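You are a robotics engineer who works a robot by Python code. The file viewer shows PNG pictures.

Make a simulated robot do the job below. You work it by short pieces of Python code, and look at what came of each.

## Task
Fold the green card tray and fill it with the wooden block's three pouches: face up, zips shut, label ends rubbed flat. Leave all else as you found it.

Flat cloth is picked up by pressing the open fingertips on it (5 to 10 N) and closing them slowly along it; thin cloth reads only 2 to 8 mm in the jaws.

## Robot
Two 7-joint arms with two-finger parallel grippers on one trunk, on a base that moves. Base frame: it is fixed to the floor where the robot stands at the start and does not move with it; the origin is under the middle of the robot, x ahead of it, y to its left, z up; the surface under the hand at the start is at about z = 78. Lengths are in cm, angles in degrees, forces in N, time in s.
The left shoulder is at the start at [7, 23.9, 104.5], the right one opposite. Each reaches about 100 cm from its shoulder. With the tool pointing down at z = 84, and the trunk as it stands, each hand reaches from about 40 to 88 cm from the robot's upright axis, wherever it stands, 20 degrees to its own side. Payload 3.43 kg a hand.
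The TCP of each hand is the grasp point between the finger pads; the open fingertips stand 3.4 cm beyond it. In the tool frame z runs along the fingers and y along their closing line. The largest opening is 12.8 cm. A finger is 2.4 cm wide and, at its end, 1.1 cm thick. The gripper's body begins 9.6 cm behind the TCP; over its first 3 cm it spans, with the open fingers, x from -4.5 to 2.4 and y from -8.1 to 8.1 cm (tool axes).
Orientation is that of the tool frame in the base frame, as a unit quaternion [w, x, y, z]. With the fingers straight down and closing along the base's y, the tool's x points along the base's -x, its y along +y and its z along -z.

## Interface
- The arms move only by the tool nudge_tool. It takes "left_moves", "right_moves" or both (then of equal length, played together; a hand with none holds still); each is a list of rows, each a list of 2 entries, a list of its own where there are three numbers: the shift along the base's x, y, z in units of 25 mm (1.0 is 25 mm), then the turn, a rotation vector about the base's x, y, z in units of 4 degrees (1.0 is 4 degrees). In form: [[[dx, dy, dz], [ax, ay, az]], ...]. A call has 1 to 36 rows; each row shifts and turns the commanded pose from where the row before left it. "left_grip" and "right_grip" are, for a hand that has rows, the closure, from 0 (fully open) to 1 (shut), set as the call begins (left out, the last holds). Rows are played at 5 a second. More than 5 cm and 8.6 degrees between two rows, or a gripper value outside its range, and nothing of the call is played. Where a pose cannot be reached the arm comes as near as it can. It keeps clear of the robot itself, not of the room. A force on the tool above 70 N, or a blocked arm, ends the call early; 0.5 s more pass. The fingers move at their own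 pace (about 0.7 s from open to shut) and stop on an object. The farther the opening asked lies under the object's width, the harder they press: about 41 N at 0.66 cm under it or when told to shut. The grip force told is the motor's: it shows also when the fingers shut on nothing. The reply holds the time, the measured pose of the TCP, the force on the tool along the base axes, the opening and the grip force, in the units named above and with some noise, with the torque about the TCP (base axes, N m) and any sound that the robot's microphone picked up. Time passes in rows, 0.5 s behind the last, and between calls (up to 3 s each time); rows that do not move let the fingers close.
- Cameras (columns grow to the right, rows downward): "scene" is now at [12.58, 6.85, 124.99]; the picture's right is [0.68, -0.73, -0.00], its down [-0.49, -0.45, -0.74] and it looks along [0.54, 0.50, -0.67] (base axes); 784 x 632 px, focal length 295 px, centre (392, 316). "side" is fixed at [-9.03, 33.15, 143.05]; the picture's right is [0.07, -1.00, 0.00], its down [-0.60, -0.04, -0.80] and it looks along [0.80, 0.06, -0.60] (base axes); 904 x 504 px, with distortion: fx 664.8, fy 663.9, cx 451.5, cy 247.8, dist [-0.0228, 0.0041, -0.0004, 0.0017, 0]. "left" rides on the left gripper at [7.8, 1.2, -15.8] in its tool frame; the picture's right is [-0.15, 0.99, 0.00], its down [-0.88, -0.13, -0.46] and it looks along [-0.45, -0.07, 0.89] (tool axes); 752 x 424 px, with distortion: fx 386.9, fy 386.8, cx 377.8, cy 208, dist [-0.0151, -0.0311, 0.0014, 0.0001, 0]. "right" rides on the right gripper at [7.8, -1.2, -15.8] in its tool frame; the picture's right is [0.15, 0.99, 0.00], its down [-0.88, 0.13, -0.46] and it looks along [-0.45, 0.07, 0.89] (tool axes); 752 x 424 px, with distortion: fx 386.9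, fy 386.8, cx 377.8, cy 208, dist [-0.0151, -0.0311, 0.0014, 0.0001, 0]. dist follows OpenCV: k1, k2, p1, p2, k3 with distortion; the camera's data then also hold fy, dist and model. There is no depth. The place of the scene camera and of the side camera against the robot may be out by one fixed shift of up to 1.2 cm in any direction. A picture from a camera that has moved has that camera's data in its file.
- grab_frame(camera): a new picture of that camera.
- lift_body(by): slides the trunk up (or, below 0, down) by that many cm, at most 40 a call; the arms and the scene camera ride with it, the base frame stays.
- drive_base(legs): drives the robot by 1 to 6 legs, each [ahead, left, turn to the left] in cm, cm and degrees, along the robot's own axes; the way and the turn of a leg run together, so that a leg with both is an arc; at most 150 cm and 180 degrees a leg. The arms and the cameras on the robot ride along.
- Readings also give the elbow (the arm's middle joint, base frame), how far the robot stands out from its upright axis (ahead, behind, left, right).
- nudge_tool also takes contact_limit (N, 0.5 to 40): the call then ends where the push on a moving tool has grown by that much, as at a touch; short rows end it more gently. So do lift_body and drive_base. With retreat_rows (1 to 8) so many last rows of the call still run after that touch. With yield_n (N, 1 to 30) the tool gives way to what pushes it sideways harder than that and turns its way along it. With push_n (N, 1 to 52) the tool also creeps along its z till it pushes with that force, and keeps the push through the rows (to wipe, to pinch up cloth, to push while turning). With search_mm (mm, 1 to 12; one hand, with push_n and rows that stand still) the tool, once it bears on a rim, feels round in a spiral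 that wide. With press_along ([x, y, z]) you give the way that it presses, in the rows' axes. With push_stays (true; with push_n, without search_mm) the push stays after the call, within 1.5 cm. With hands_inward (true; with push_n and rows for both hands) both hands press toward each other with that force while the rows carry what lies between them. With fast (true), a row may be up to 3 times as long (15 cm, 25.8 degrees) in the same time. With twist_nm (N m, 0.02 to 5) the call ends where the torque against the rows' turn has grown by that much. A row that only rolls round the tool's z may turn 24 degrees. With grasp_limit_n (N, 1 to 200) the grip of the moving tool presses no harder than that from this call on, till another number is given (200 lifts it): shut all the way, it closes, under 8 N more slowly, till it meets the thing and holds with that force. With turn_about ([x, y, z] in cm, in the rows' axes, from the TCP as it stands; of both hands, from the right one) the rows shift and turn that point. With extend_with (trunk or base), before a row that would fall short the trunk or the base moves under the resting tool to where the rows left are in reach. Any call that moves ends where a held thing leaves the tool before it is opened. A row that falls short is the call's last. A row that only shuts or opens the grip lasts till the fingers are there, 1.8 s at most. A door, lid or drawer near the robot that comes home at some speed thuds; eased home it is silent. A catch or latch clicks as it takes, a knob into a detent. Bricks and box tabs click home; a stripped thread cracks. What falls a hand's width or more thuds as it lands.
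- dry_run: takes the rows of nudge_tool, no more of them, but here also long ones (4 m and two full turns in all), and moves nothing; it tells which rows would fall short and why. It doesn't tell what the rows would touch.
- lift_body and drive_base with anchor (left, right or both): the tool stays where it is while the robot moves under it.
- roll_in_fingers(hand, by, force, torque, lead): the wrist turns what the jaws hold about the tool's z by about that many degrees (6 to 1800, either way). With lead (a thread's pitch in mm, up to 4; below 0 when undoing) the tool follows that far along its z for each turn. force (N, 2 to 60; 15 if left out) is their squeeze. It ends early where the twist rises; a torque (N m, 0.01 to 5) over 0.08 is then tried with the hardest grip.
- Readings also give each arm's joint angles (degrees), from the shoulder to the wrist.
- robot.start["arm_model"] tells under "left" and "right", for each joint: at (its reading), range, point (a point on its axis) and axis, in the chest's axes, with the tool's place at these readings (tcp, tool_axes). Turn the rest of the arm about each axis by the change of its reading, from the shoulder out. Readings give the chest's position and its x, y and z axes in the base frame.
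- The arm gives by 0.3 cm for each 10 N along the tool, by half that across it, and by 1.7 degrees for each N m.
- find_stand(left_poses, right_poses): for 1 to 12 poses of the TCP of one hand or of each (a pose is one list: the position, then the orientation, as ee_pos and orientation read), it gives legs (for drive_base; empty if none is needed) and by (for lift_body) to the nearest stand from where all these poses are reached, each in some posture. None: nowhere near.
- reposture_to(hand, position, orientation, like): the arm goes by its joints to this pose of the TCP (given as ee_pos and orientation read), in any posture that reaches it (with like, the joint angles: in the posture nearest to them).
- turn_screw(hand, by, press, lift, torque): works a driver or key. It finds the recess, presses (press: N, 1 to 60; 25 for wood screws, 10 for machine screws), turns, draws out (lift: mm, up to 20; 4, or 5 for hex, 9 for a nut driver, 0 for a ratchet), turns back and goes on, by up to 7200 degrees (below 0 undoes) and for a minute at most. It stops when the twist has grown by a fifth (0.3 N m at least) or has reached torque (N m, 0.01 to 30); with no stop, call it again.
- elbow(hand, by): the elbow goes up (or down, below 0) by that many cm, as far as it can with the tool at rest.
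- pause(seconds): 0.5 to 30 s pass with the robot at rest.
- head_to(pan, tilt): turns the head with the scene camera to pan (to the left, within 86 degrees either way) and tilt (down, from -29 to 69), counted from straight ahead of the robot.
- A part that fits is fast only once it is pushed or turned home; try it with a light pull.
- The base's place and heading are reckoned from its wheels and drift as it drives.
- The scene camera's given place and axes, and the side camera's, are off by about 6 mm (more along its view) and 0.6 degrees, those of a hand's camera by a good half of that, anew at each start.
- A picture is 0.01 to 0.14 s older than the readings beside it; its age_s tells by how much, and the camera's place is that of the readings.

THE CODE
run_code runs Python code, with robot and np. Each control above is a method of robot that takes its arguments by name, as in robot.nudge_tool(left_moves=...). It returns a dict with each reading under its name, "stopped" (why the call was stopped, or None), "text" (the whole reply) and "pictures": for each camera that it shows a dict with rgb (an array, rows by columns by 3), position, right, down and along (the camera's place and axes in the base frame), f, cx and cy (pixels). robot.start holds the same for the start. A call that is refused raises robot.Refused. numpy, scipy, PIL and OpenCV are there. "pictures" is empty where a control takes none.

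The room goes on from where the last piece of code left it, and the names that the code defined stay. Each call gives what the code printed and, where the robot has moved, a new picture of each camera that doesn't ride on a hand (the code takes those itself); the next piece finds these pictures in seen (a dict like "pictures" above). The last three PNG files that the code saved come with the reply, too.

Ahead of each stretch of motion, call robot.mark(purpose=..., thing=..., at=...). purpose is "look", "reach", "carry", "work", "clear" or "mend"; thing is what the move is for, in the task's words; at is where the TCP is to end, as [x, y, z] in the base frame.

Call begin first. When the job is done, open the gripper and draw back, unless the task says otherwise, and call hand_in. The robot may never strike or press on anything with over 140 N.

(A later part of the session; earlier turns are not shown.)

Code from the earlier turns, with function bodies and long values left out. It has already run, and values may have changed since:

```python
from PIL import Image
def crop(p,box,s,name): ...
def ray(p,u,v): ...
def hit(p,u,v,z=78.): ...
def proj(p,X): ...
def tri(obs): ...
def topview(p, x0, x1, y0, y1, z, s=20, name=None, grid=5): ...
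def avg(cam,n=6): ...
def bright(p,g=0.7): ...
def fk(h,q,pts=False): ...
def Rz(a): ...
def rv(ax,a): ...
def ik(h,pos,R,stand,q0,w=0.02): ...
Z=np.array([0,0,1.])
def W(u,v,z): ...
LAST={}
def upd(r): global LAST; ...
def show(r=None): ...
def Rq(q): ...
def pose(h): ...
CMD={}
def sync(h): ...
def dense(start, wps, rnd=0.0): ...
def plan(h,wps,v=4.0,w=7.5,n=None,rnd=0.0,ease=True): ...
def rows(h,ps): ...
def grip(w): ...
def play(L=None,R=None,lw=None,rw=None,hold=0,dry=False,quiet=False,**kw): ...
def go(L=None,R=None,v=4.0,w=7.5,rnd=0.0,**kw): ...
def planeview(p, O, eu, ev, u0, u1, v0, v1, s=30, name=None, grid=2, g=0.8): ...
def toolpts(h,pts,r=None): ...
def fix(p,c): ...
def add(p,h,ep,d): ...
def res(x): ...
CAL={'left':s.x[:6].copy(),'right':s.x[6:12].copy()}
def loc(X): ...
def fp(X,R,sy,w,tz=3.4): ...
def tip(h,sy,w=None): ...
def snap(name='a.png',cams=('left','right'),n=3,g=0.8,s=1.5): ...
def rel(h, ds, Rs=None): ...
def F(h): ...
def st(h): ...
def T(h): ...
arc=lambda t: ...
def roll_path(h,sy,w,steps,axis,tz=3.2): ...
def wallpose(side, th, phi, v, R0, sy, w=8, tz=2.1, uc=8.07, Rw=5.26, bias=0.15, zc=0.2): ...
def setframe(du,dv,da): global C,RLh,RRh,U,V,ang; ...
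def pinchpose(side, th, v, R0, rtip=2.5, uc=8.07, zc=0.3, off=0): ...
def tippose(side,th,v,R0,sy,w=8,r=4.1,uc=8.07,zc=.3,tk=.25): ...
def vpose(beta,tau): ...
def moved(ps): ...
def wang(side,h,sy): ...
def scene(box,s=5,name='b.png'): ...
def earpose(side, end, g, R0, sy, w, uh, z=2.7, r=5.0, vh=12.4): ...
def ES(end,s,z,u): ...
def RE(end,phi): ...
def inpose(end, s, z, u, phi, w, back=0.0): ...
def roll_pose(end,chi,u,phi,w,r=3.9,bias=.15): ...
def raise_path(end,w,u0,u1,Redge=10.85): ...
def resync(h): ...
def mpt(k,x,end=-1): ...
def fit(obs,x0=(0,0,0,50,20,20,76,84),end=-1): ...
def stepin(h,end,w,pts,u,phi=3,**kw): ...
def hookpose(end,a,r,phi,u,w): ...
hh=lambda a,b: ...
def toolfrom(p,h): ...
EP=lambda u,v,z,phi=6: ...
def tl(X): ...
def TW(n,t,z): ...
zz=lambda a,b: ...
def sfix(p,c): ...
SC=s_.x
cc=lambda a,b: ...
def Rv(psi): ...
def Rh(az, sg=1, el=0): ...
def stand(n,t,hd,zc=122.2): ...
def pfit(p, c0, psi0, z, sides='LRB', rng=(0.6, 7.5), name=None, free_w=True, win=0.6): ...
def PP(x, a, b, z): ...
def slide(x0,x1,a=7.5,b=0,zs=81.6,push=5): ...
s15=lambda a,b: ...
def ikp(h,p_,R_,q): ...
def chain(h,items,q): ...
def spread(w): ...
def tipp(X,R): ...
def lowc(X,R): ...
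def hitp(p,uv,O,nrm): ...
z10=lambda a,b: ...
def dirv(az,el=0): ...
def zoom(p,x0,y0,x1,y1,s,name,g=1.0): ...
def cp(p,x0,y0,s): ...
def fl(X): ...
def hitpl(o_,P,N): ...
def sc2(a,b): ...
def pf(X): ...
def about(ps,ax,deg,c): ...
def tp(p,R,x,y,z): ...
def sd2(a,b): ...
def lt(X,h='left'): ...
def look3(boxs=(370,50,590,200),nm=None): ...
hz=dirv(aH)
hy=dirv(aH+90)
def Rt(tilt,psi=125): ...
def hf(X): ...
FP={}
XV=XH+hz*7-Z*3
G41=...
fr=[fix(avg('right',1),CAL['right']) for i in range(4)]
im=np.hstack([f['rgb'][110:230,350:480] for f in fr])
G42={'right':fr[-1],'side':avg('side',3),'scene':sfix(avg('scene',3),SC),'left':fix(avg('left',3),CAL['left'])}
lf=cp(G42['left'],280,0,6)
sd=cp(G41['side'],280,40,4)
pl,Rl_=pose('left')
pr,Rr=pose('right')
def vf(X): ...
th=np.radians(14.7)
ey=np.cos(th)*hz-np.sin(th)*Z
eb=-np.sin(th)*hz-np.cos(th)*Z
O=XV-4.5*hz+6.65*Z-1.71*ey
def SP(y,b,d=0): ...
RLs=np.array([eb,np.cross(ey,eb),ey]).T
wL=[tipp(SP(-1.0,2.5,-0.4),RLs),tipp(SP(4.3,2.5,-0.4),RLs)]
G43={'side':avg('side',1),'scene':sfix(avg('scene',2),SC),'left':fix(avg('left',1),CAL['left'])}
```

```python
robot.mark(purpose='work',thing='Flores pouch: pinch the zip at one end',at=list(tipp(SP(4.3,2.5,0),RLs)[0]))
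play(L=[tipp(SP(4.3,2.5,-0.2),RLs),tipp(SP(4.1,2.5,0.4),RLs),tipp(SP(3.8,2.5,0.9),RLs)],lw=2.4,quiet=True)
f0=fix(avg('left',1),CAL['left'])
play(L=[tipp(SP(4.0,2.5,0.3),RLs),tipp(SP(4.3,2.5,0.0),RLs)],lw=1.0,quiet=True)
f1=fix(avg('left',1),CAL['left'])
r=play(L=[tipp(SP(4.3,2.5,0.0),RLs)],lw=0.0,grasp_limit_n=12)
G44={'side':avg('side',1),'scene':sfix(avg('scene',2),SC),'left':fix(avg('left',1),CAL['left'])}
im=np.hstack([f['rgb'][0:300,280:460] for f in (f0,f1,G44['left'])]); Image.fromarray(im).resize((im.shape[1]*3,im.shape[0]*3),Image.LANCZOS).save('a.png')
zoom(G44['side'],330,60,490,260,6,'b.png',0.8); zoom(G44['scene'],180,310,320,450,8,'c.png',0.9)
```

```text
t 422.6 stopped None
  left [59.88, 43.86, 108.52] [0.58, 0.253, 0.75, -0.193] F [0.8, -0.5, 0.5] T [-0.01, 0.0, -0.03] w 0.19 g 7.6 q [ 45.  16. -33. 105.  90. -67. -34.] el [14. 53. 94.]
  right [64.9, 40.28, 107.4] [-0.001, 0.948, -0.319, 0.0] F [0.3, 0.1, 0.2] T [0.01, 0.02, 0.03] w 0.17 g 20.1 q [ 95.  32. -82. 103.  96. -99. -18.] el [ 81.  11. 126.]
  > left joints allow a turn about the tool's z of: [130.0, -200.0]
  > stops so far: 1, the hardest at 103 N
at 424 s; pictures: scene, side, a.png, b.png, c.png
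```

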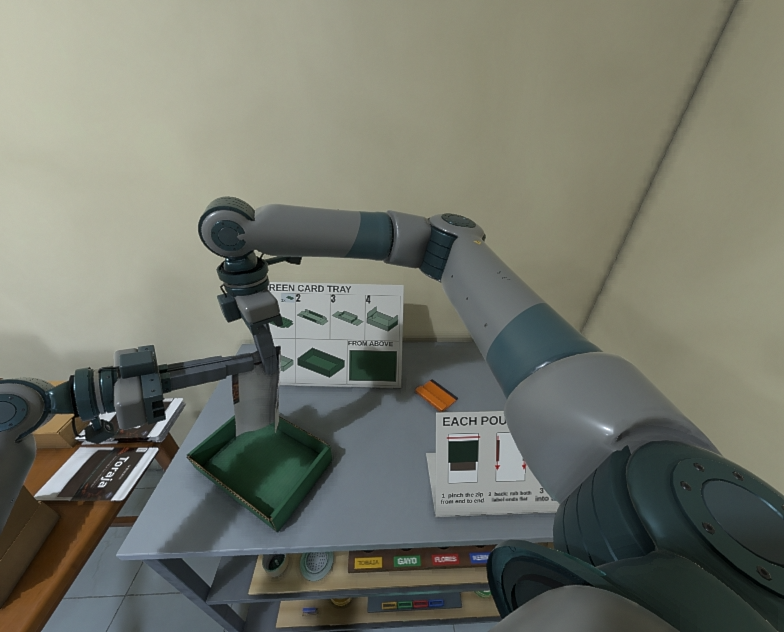

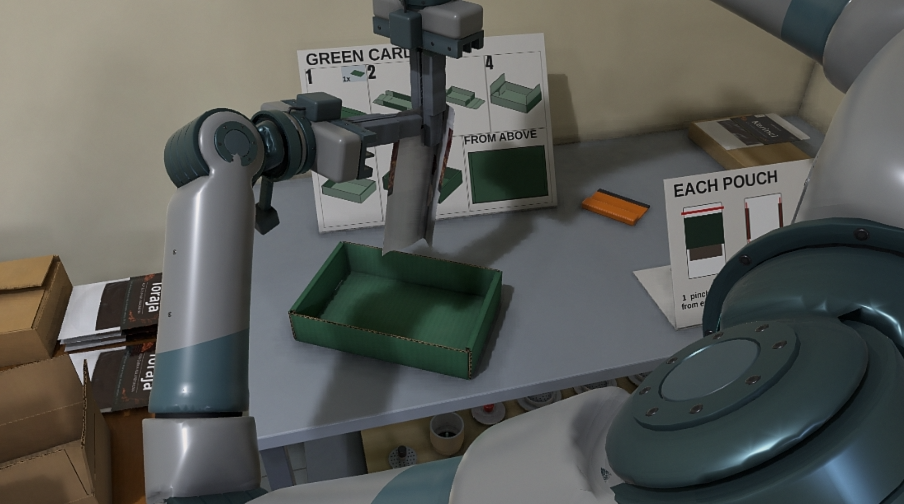

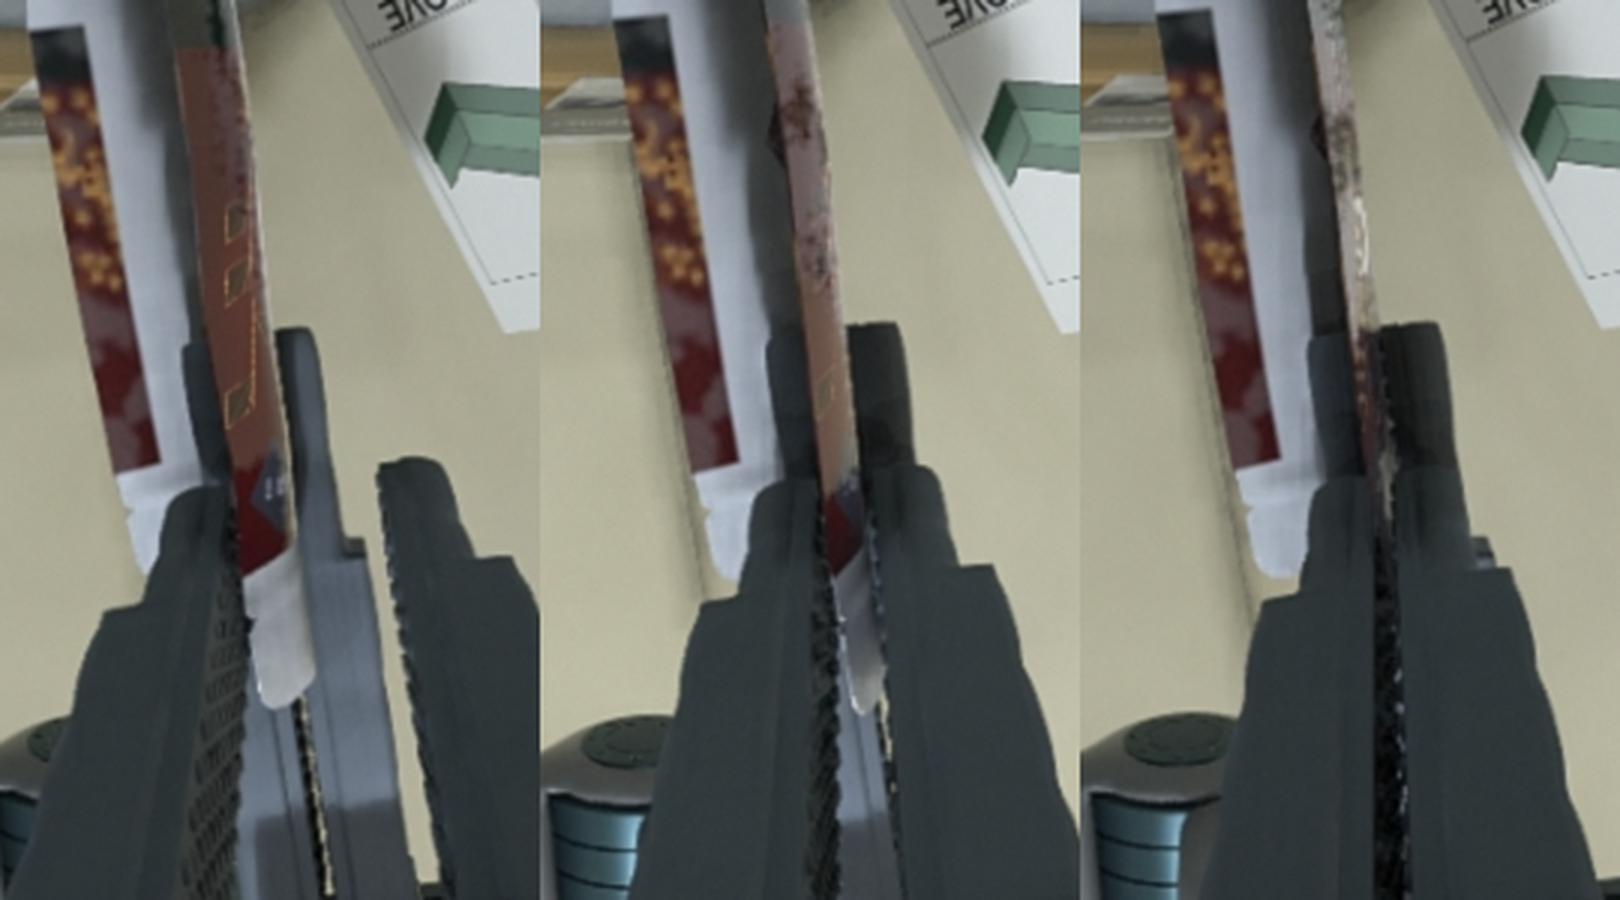

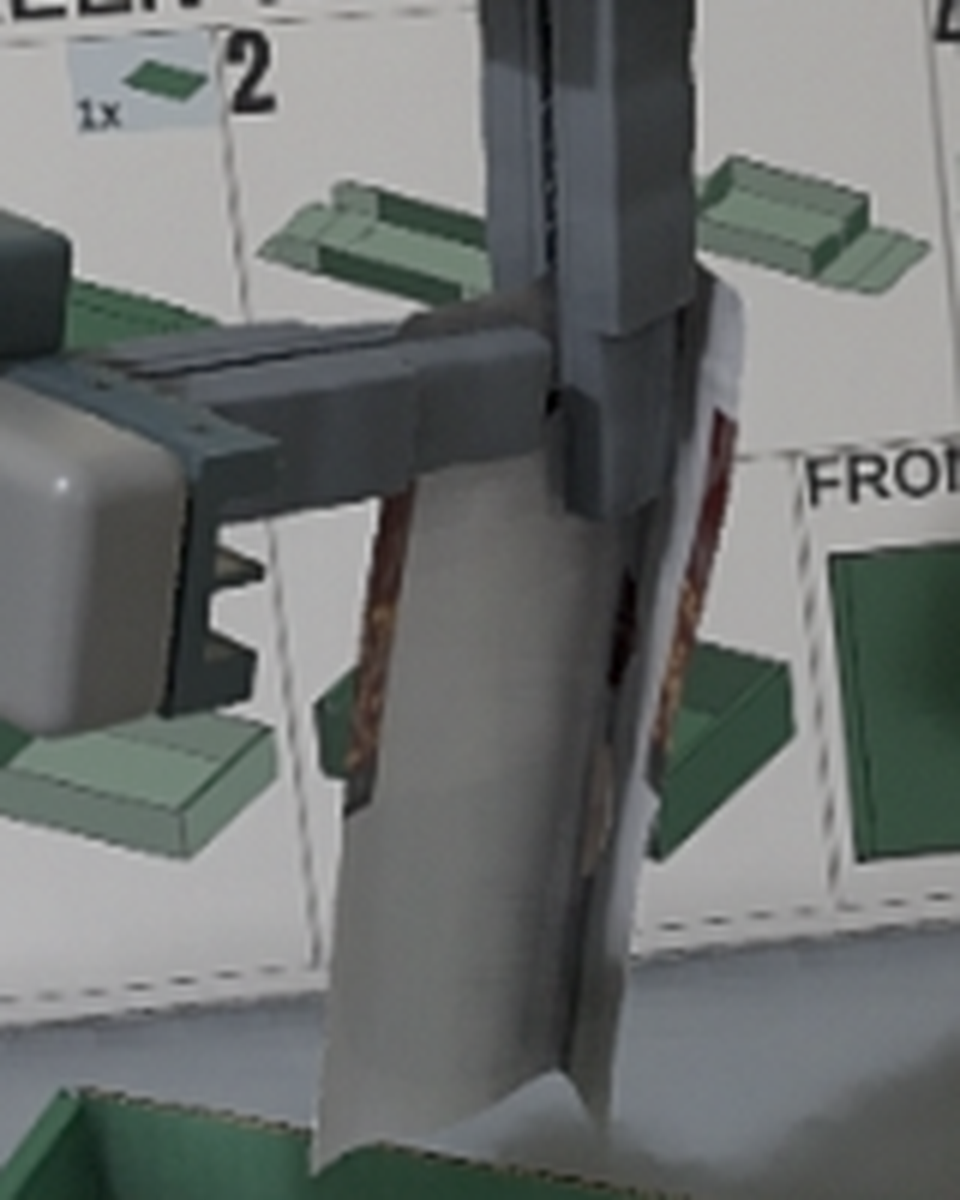

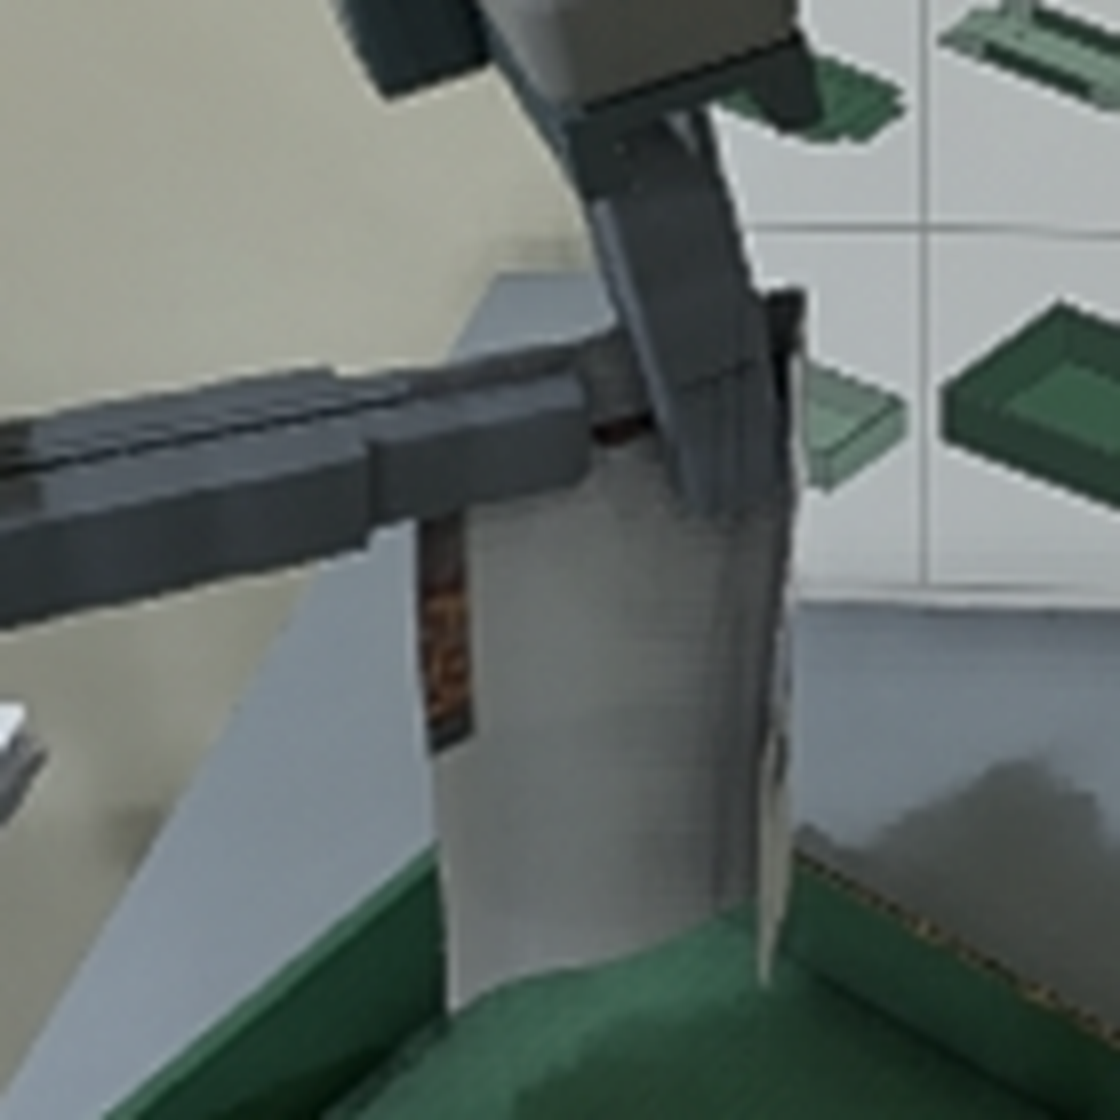

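```python
r=play(L=[CMD['left']]*2,lw=0.0,grasp_limit_n=25,quiet=True); print(LAST['left_gripper_width'],LAST['left_grip_force'])
RRs=np.array([ey,np.cross(eb,ey),eb]).T
wR=[tipp(SP(7.9,5.6),RRs),tipp(SP(10.3,5.8),RRs),tipp(SP(10.3,11.2),RRs)]
chain('right',[('r',*wR[-1]),('yaw',*about(wR[-1],-eb,75,SP(8.6,5)))],np.array(LAST['right_joint angles']))
robot.mark(purpose='mend',thing='Flores pouch: open its last flap',at=list(wR[-1][0]))
PR=[CMD['right']]*2+plan('right',wR,v=1.0,w=5,rnd=0.8)
r=play(R=PR,rw=0.9)
G45={'side':avg('side',1),'scene':sfix(avg('scene',2),SC),'right':fix(avg('right',1),CAL['right'])}
zoom(G45['side'],330,60,530,280,5,'b.png',0.8); zoom(G45['scene'],180,310,340,450,8,'c.png',0.9); zoom(G45['right'],230,80,530,380,3.5,'a.png',0.8)
```

```text
0.16 26.3
r        [ 85.  41. -80. 105.  95. -85. -27.] e 0.00 mg 29 elbow [ 80. -22. 119.] wrist [ 78.  12. 124.]
yaw      [  84.   38.  -78.  101.   94.  -86. -103.] e 0.00 mg 28 elbow [ 80. -20. 119.] wrist [ 79.  14. 124.]
t 429.1 stopped None
  left [60.11, 43.74, 108.37] [0.579, 0.253, 0.75, -0.195] F [2.8, -1.6, 0.0] T [0.06, 0.06, 0.0] w 0.16 g 26.0 q [ 45.  16. -33. 104.  90. -67. -34.] el [15. 53. 95.]
  right [66.32, 39.01, 101.01] [-0.044, 0.939, -0.317, -0.124] F [-2.6, 3.0, 3.0] T [0.05, 0.02, -0.01] w 0.83 g 0.1 q [ 84.  42. -78. 107.  94. -85. -25.] el [ 83.   4. 119.]
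  > right joints allow a turn about the tool's z of: [200.0, -140.0]
  > stops so far: 1, the hardest at 103 N
at 431 s; pictures: scene, side, b.png, c.png, a.png
```

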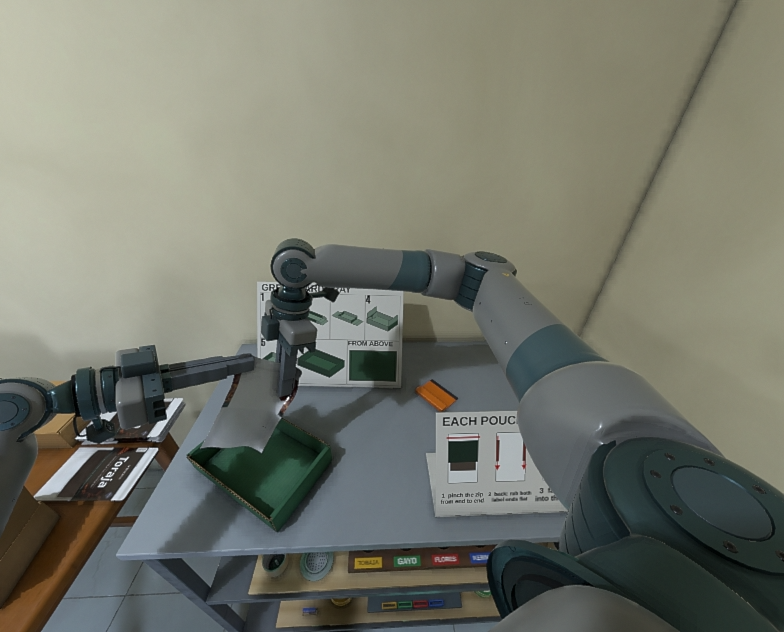

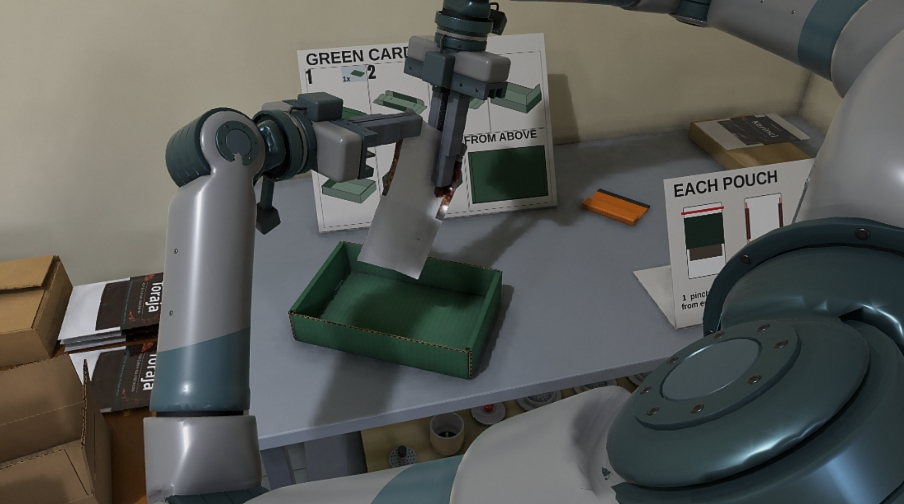

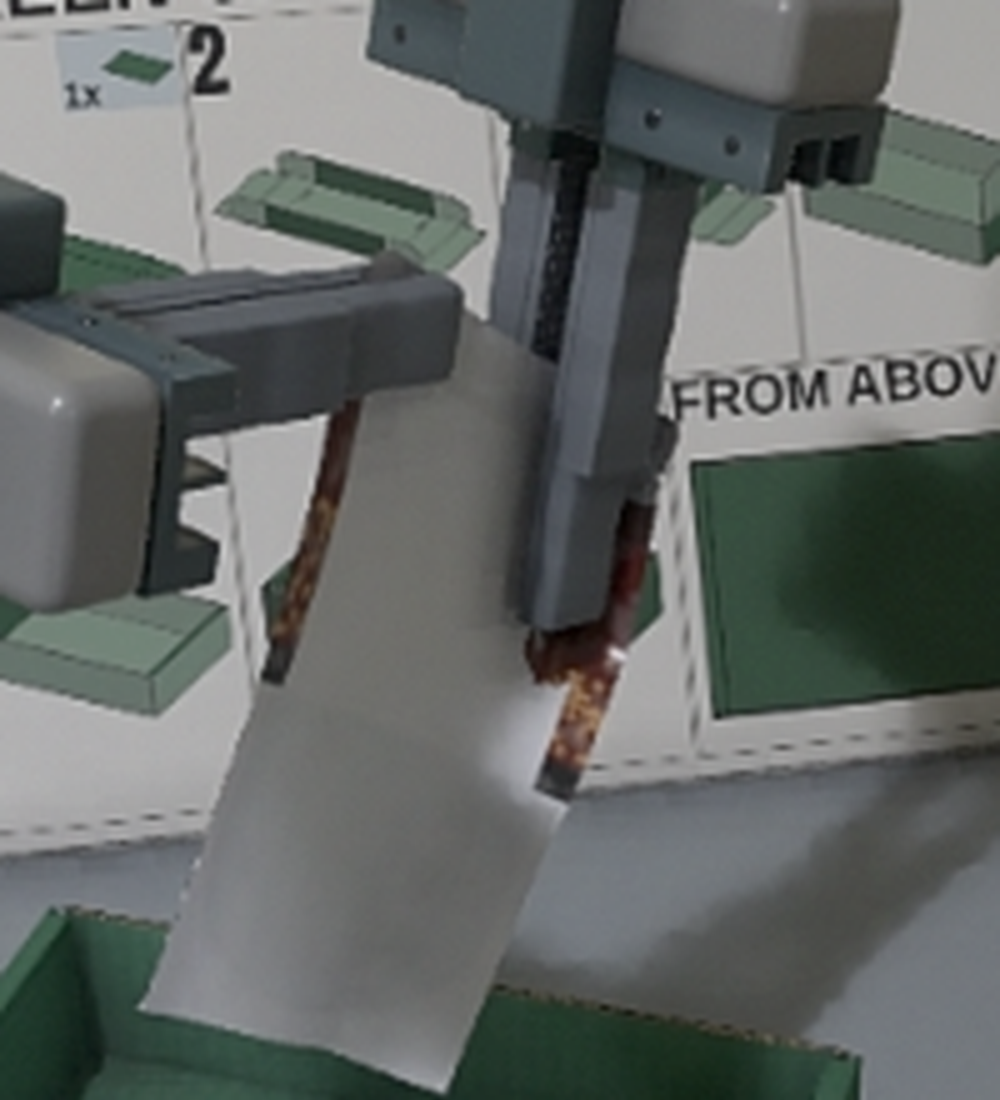

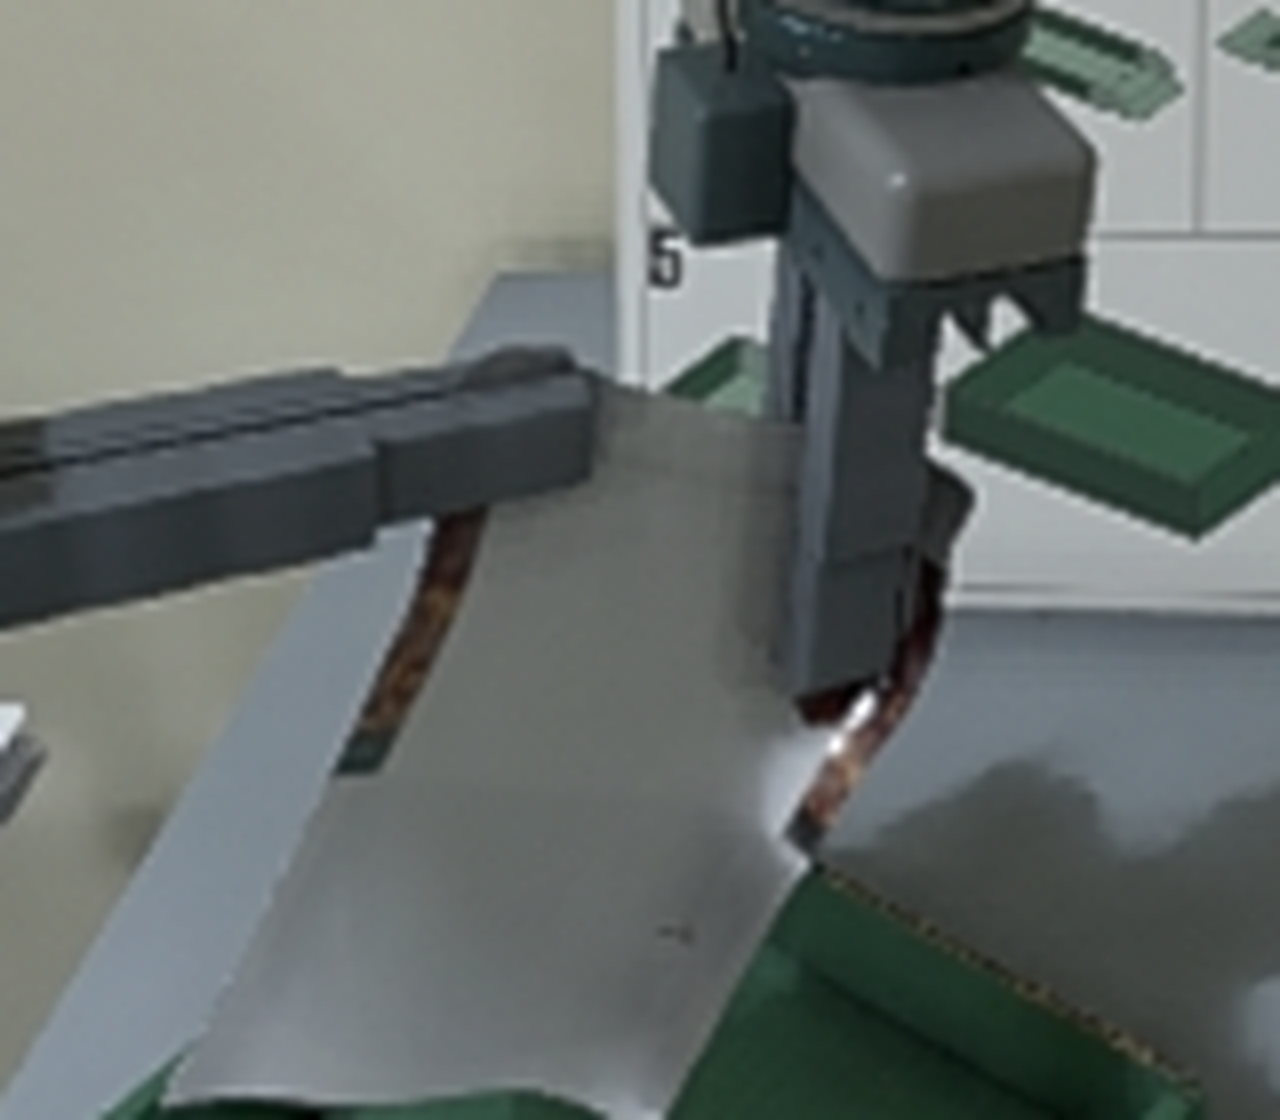

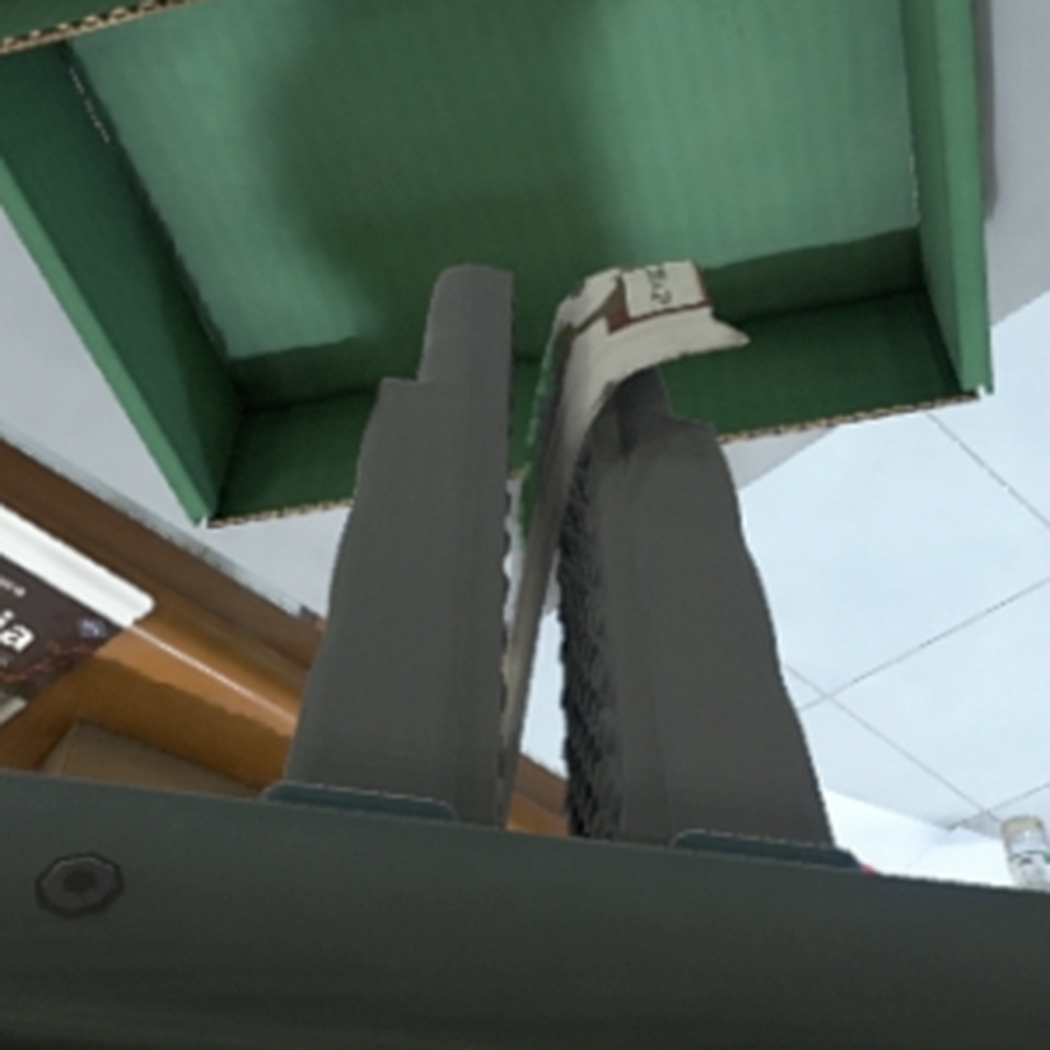

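```python
pU=tipp(SP(10.0,7.0),RRs)
robot.mark(purpose='mend',thing='Flores pouch: unhook the fingertip from its fold',at=list(pU[0]))
r=go(R=[pU],v=1.2,hold=2)
G46={'side':avg('side',1),'scene':sfix(avg('scene',2),SC),'right':fix(avg('right',1),CAL['right']),'left':fix(avg('left',1),CAL['left'])}
zoom(G46['side'],330,60,530,290,5,'b.png',0.8); zoom(G46['scene'],180,310,340,460,7,'c.png',0.9)
im=np.hstack([G46['right']['rgb'][0:330,260:520],G46['left']['rgb'][0:330,220:480]]); Image.fromarray((255*(im/255.)**.8).astype(np.uint8)).resize((im.shape[1]*3,im.shape[0]*3),Image.LANCZOS).save('a.png')
```

```text
t 432.5 stopped None
  left [59.95, 43.77, 108.53] [0.58, 0.253, 0.75, -0.195] F [0.8, -1.1, 0.3] T [-0.01, -0.04, 0.0] w 0.16 g 25.9 q [ 45.  16. -33. 105.  90. -67. -34.] el [14. 53. 95.]
  right [66.92, 38.64, 105.08] [-0.043, 0.939, -0.317, -0.123] F [-0.5, 0.2, 0.8] T [0.01, 0.03, 0.0] w 0.83 g 0.0 q [ 87.  42. -76. 106.  97. -89. -26.] el [ 84.   4. 121.]
  > right joints allow a turn about the tool's z of: [200.0, -140.0]
  > stops so far: 1, the hardest at 103 N
at 434 s; pictures: scene, side, b.png, c.png, a.png
```

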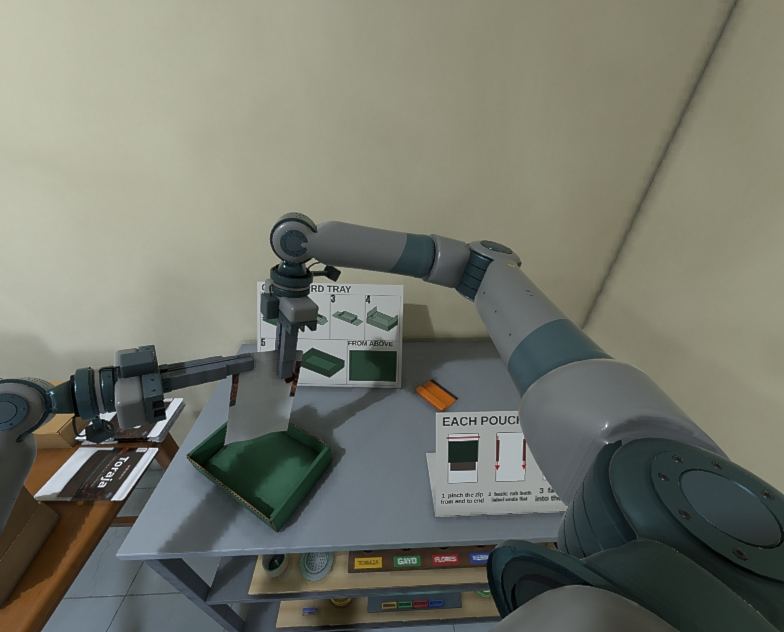

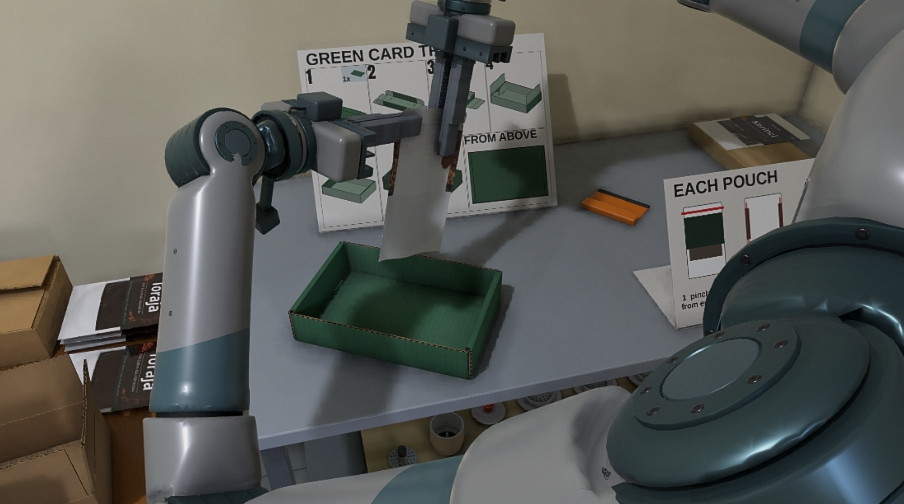

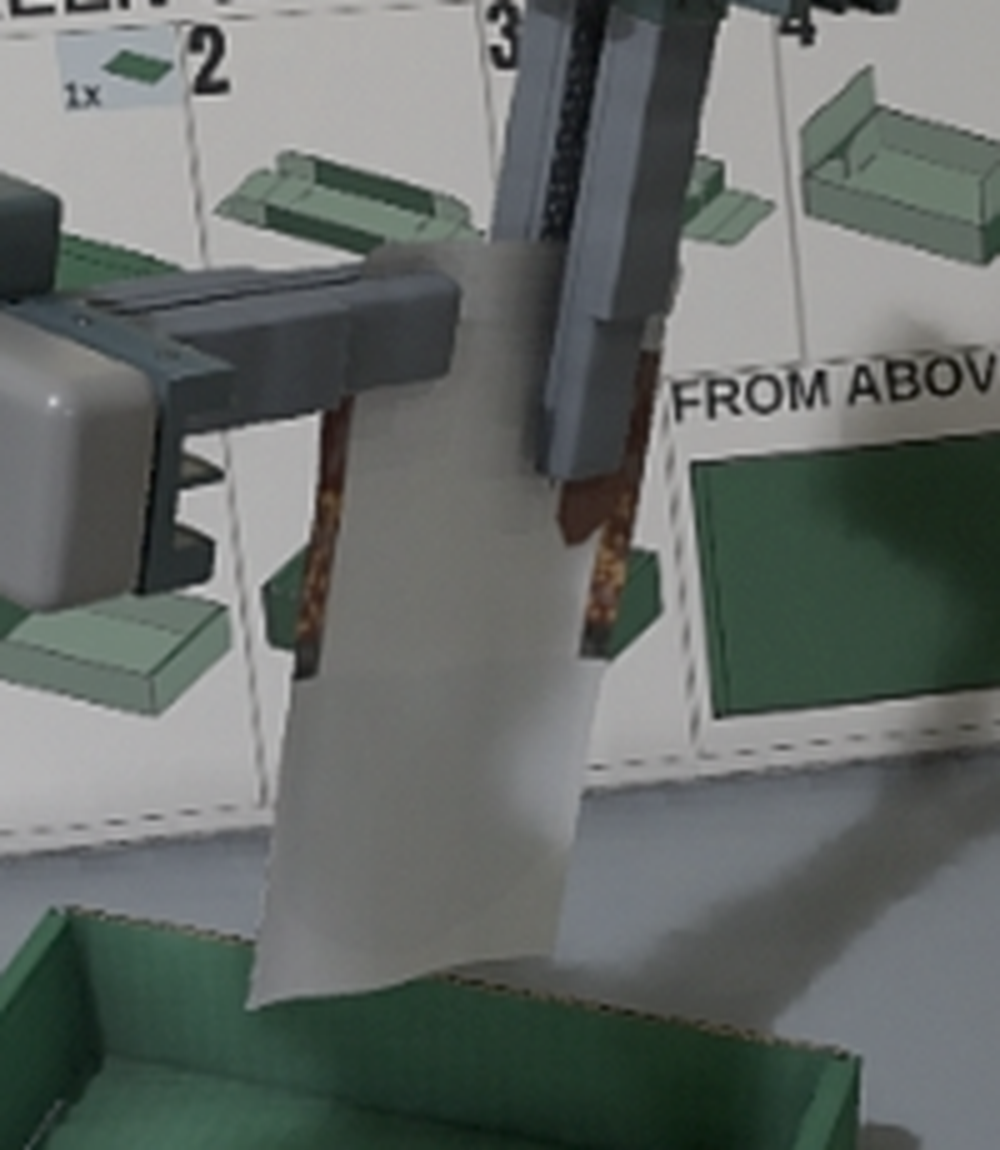

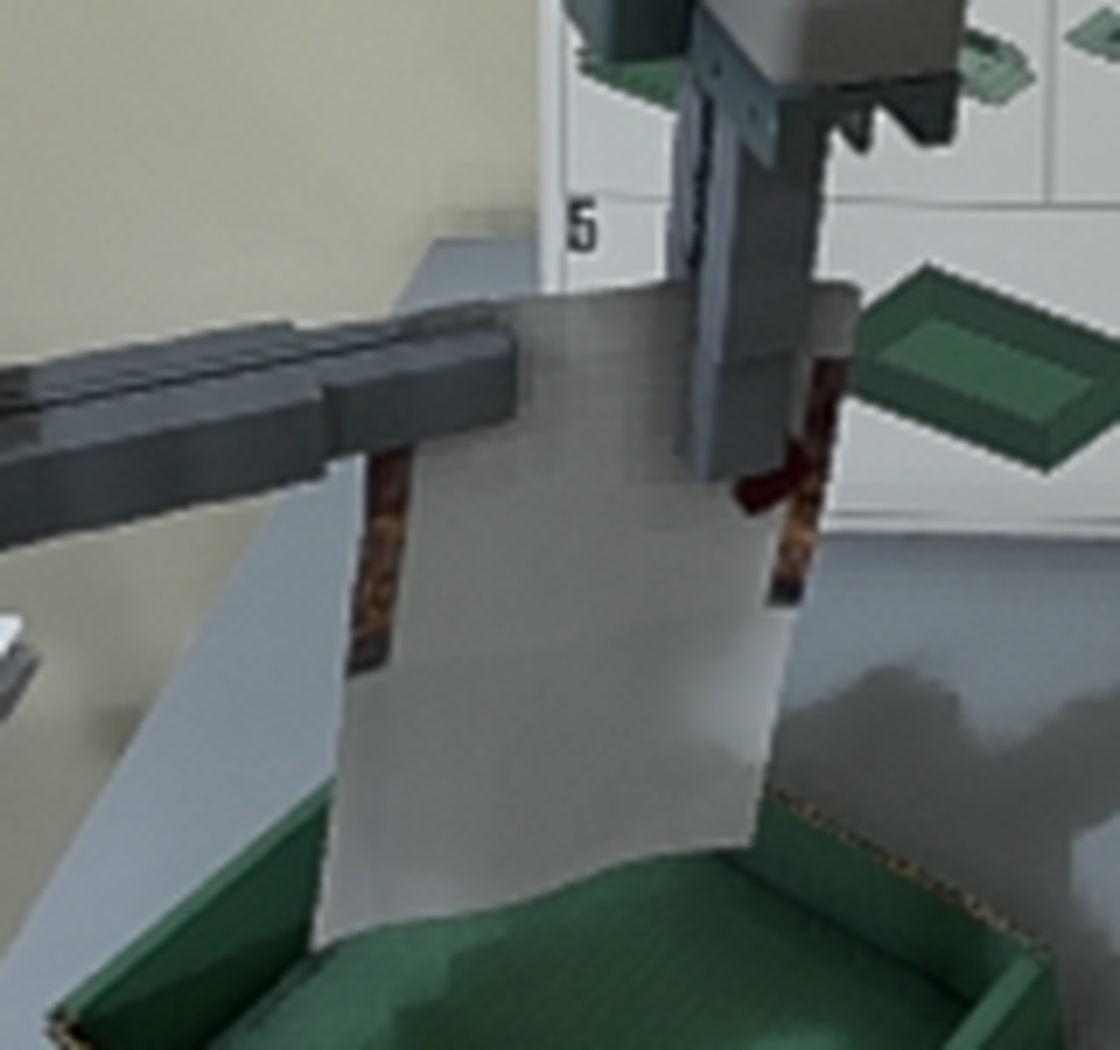

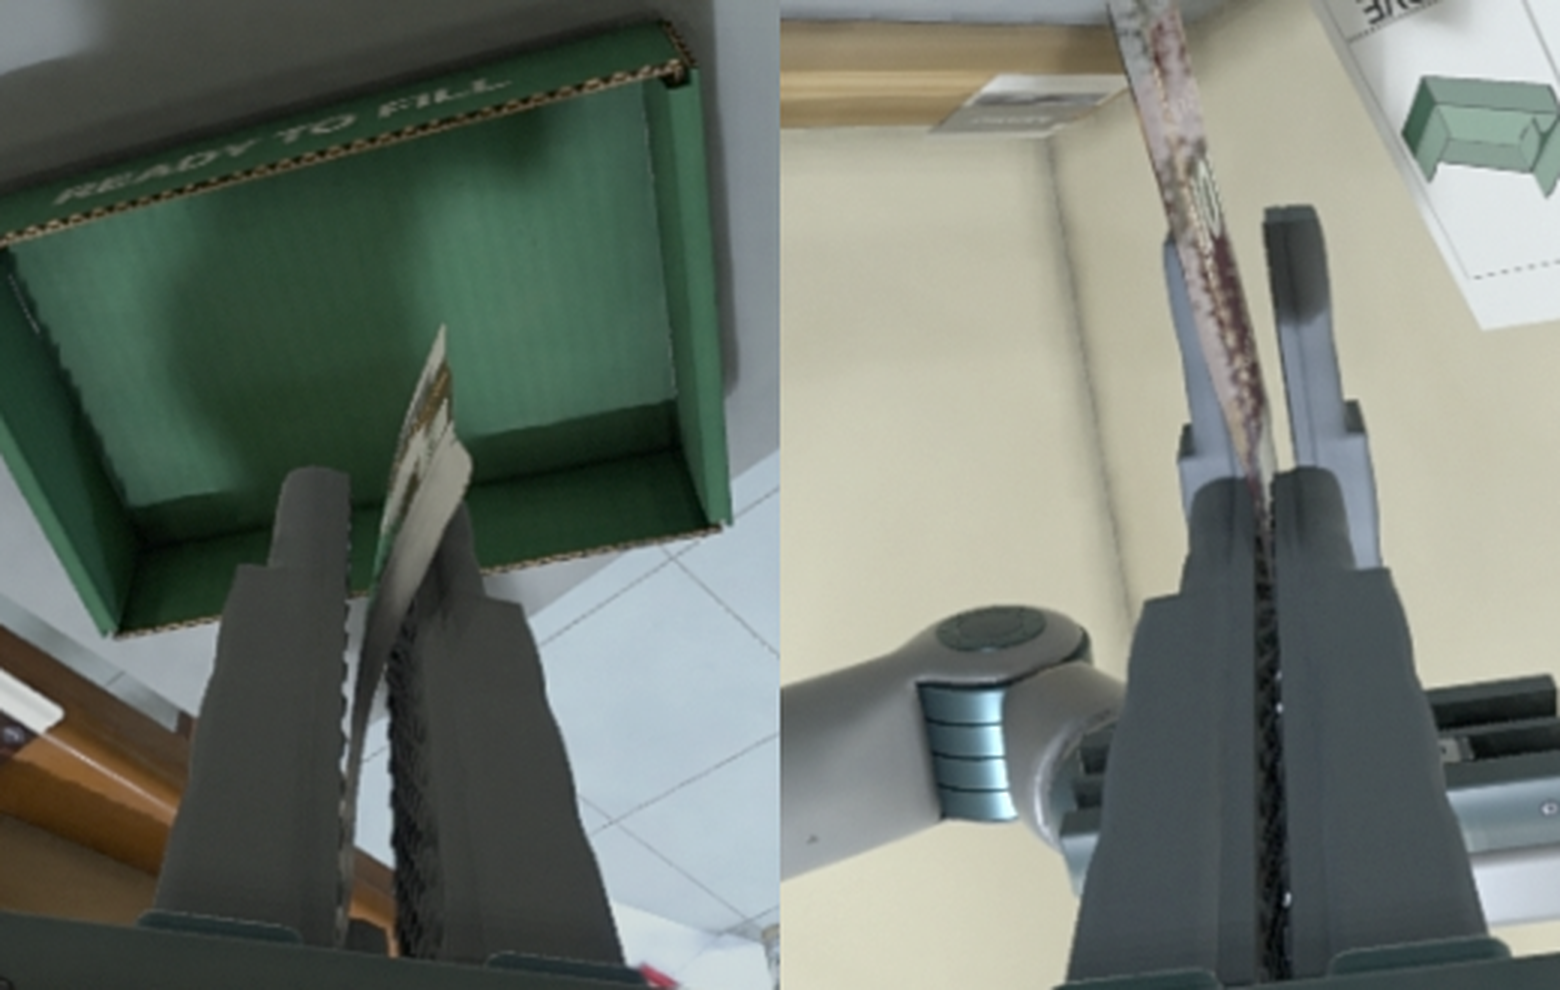

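```python
pU2=tipp(SP(9.8,6.0,-0.8),RRs)
r=play(R=[pU,pU,tipp(SP(9.9,6.5,-0.4),RRs),pU2,pU2],rw=3.2,contact_limit=4)
def look4(tag=None):
    G={'side':avg('side',1),'scene':sfix(avg('scene',2),SC),'right':fix(avg('right',1),CAL['right']),'left':fix(avg('left',1),CAL['left'])}
    zoom(G['side'],330,60,530,290,5,'b.png',0.8); zoom(G['scene'],180,310,340,460,7,'c.png',0.9)
    im=np.hstack([G['right']['rgb'][0:330,260:520],G['left']['rgb'][0:330,220:480]]); Image.fromarray((255*(im/255.)**.8).astype(np.uint8)).resize((im.shape[1]*3,im.shape[0]*3),Image.LANCZOS).save('a.png'); return G
G47=look4()
```

```text
t 439.2 stopped None
  left [59.94, 43.76, 108.54] [0.58, 0.252, 0.75, -0.193] F [0.5, -0.2, -0.3] T [0.03, 0.0, -0.04] w 0.16 g 26.0 q [ 45.  16. -33. 105.  90. -67. -34.] el [14. 53. 95.]
  right [66.5, 37.79, 106.04] [-0.043, 0.939, -0.317, -0.123] F [-0.2, 0.6, -0.3] T [-0.01, 0.01, 0.01] w 3.26 g 0.1 q [ 87.  42. -75. 108.  98. -89. -24.] el [ 83.   3. 121.]
  > right joints allow a turn about the tool's z of: [200.0, -140.0]
  > stops so far: 1, the hardest at 103 N
at 441 s; pictures: scene, side, b.png, c.png, a.png
```

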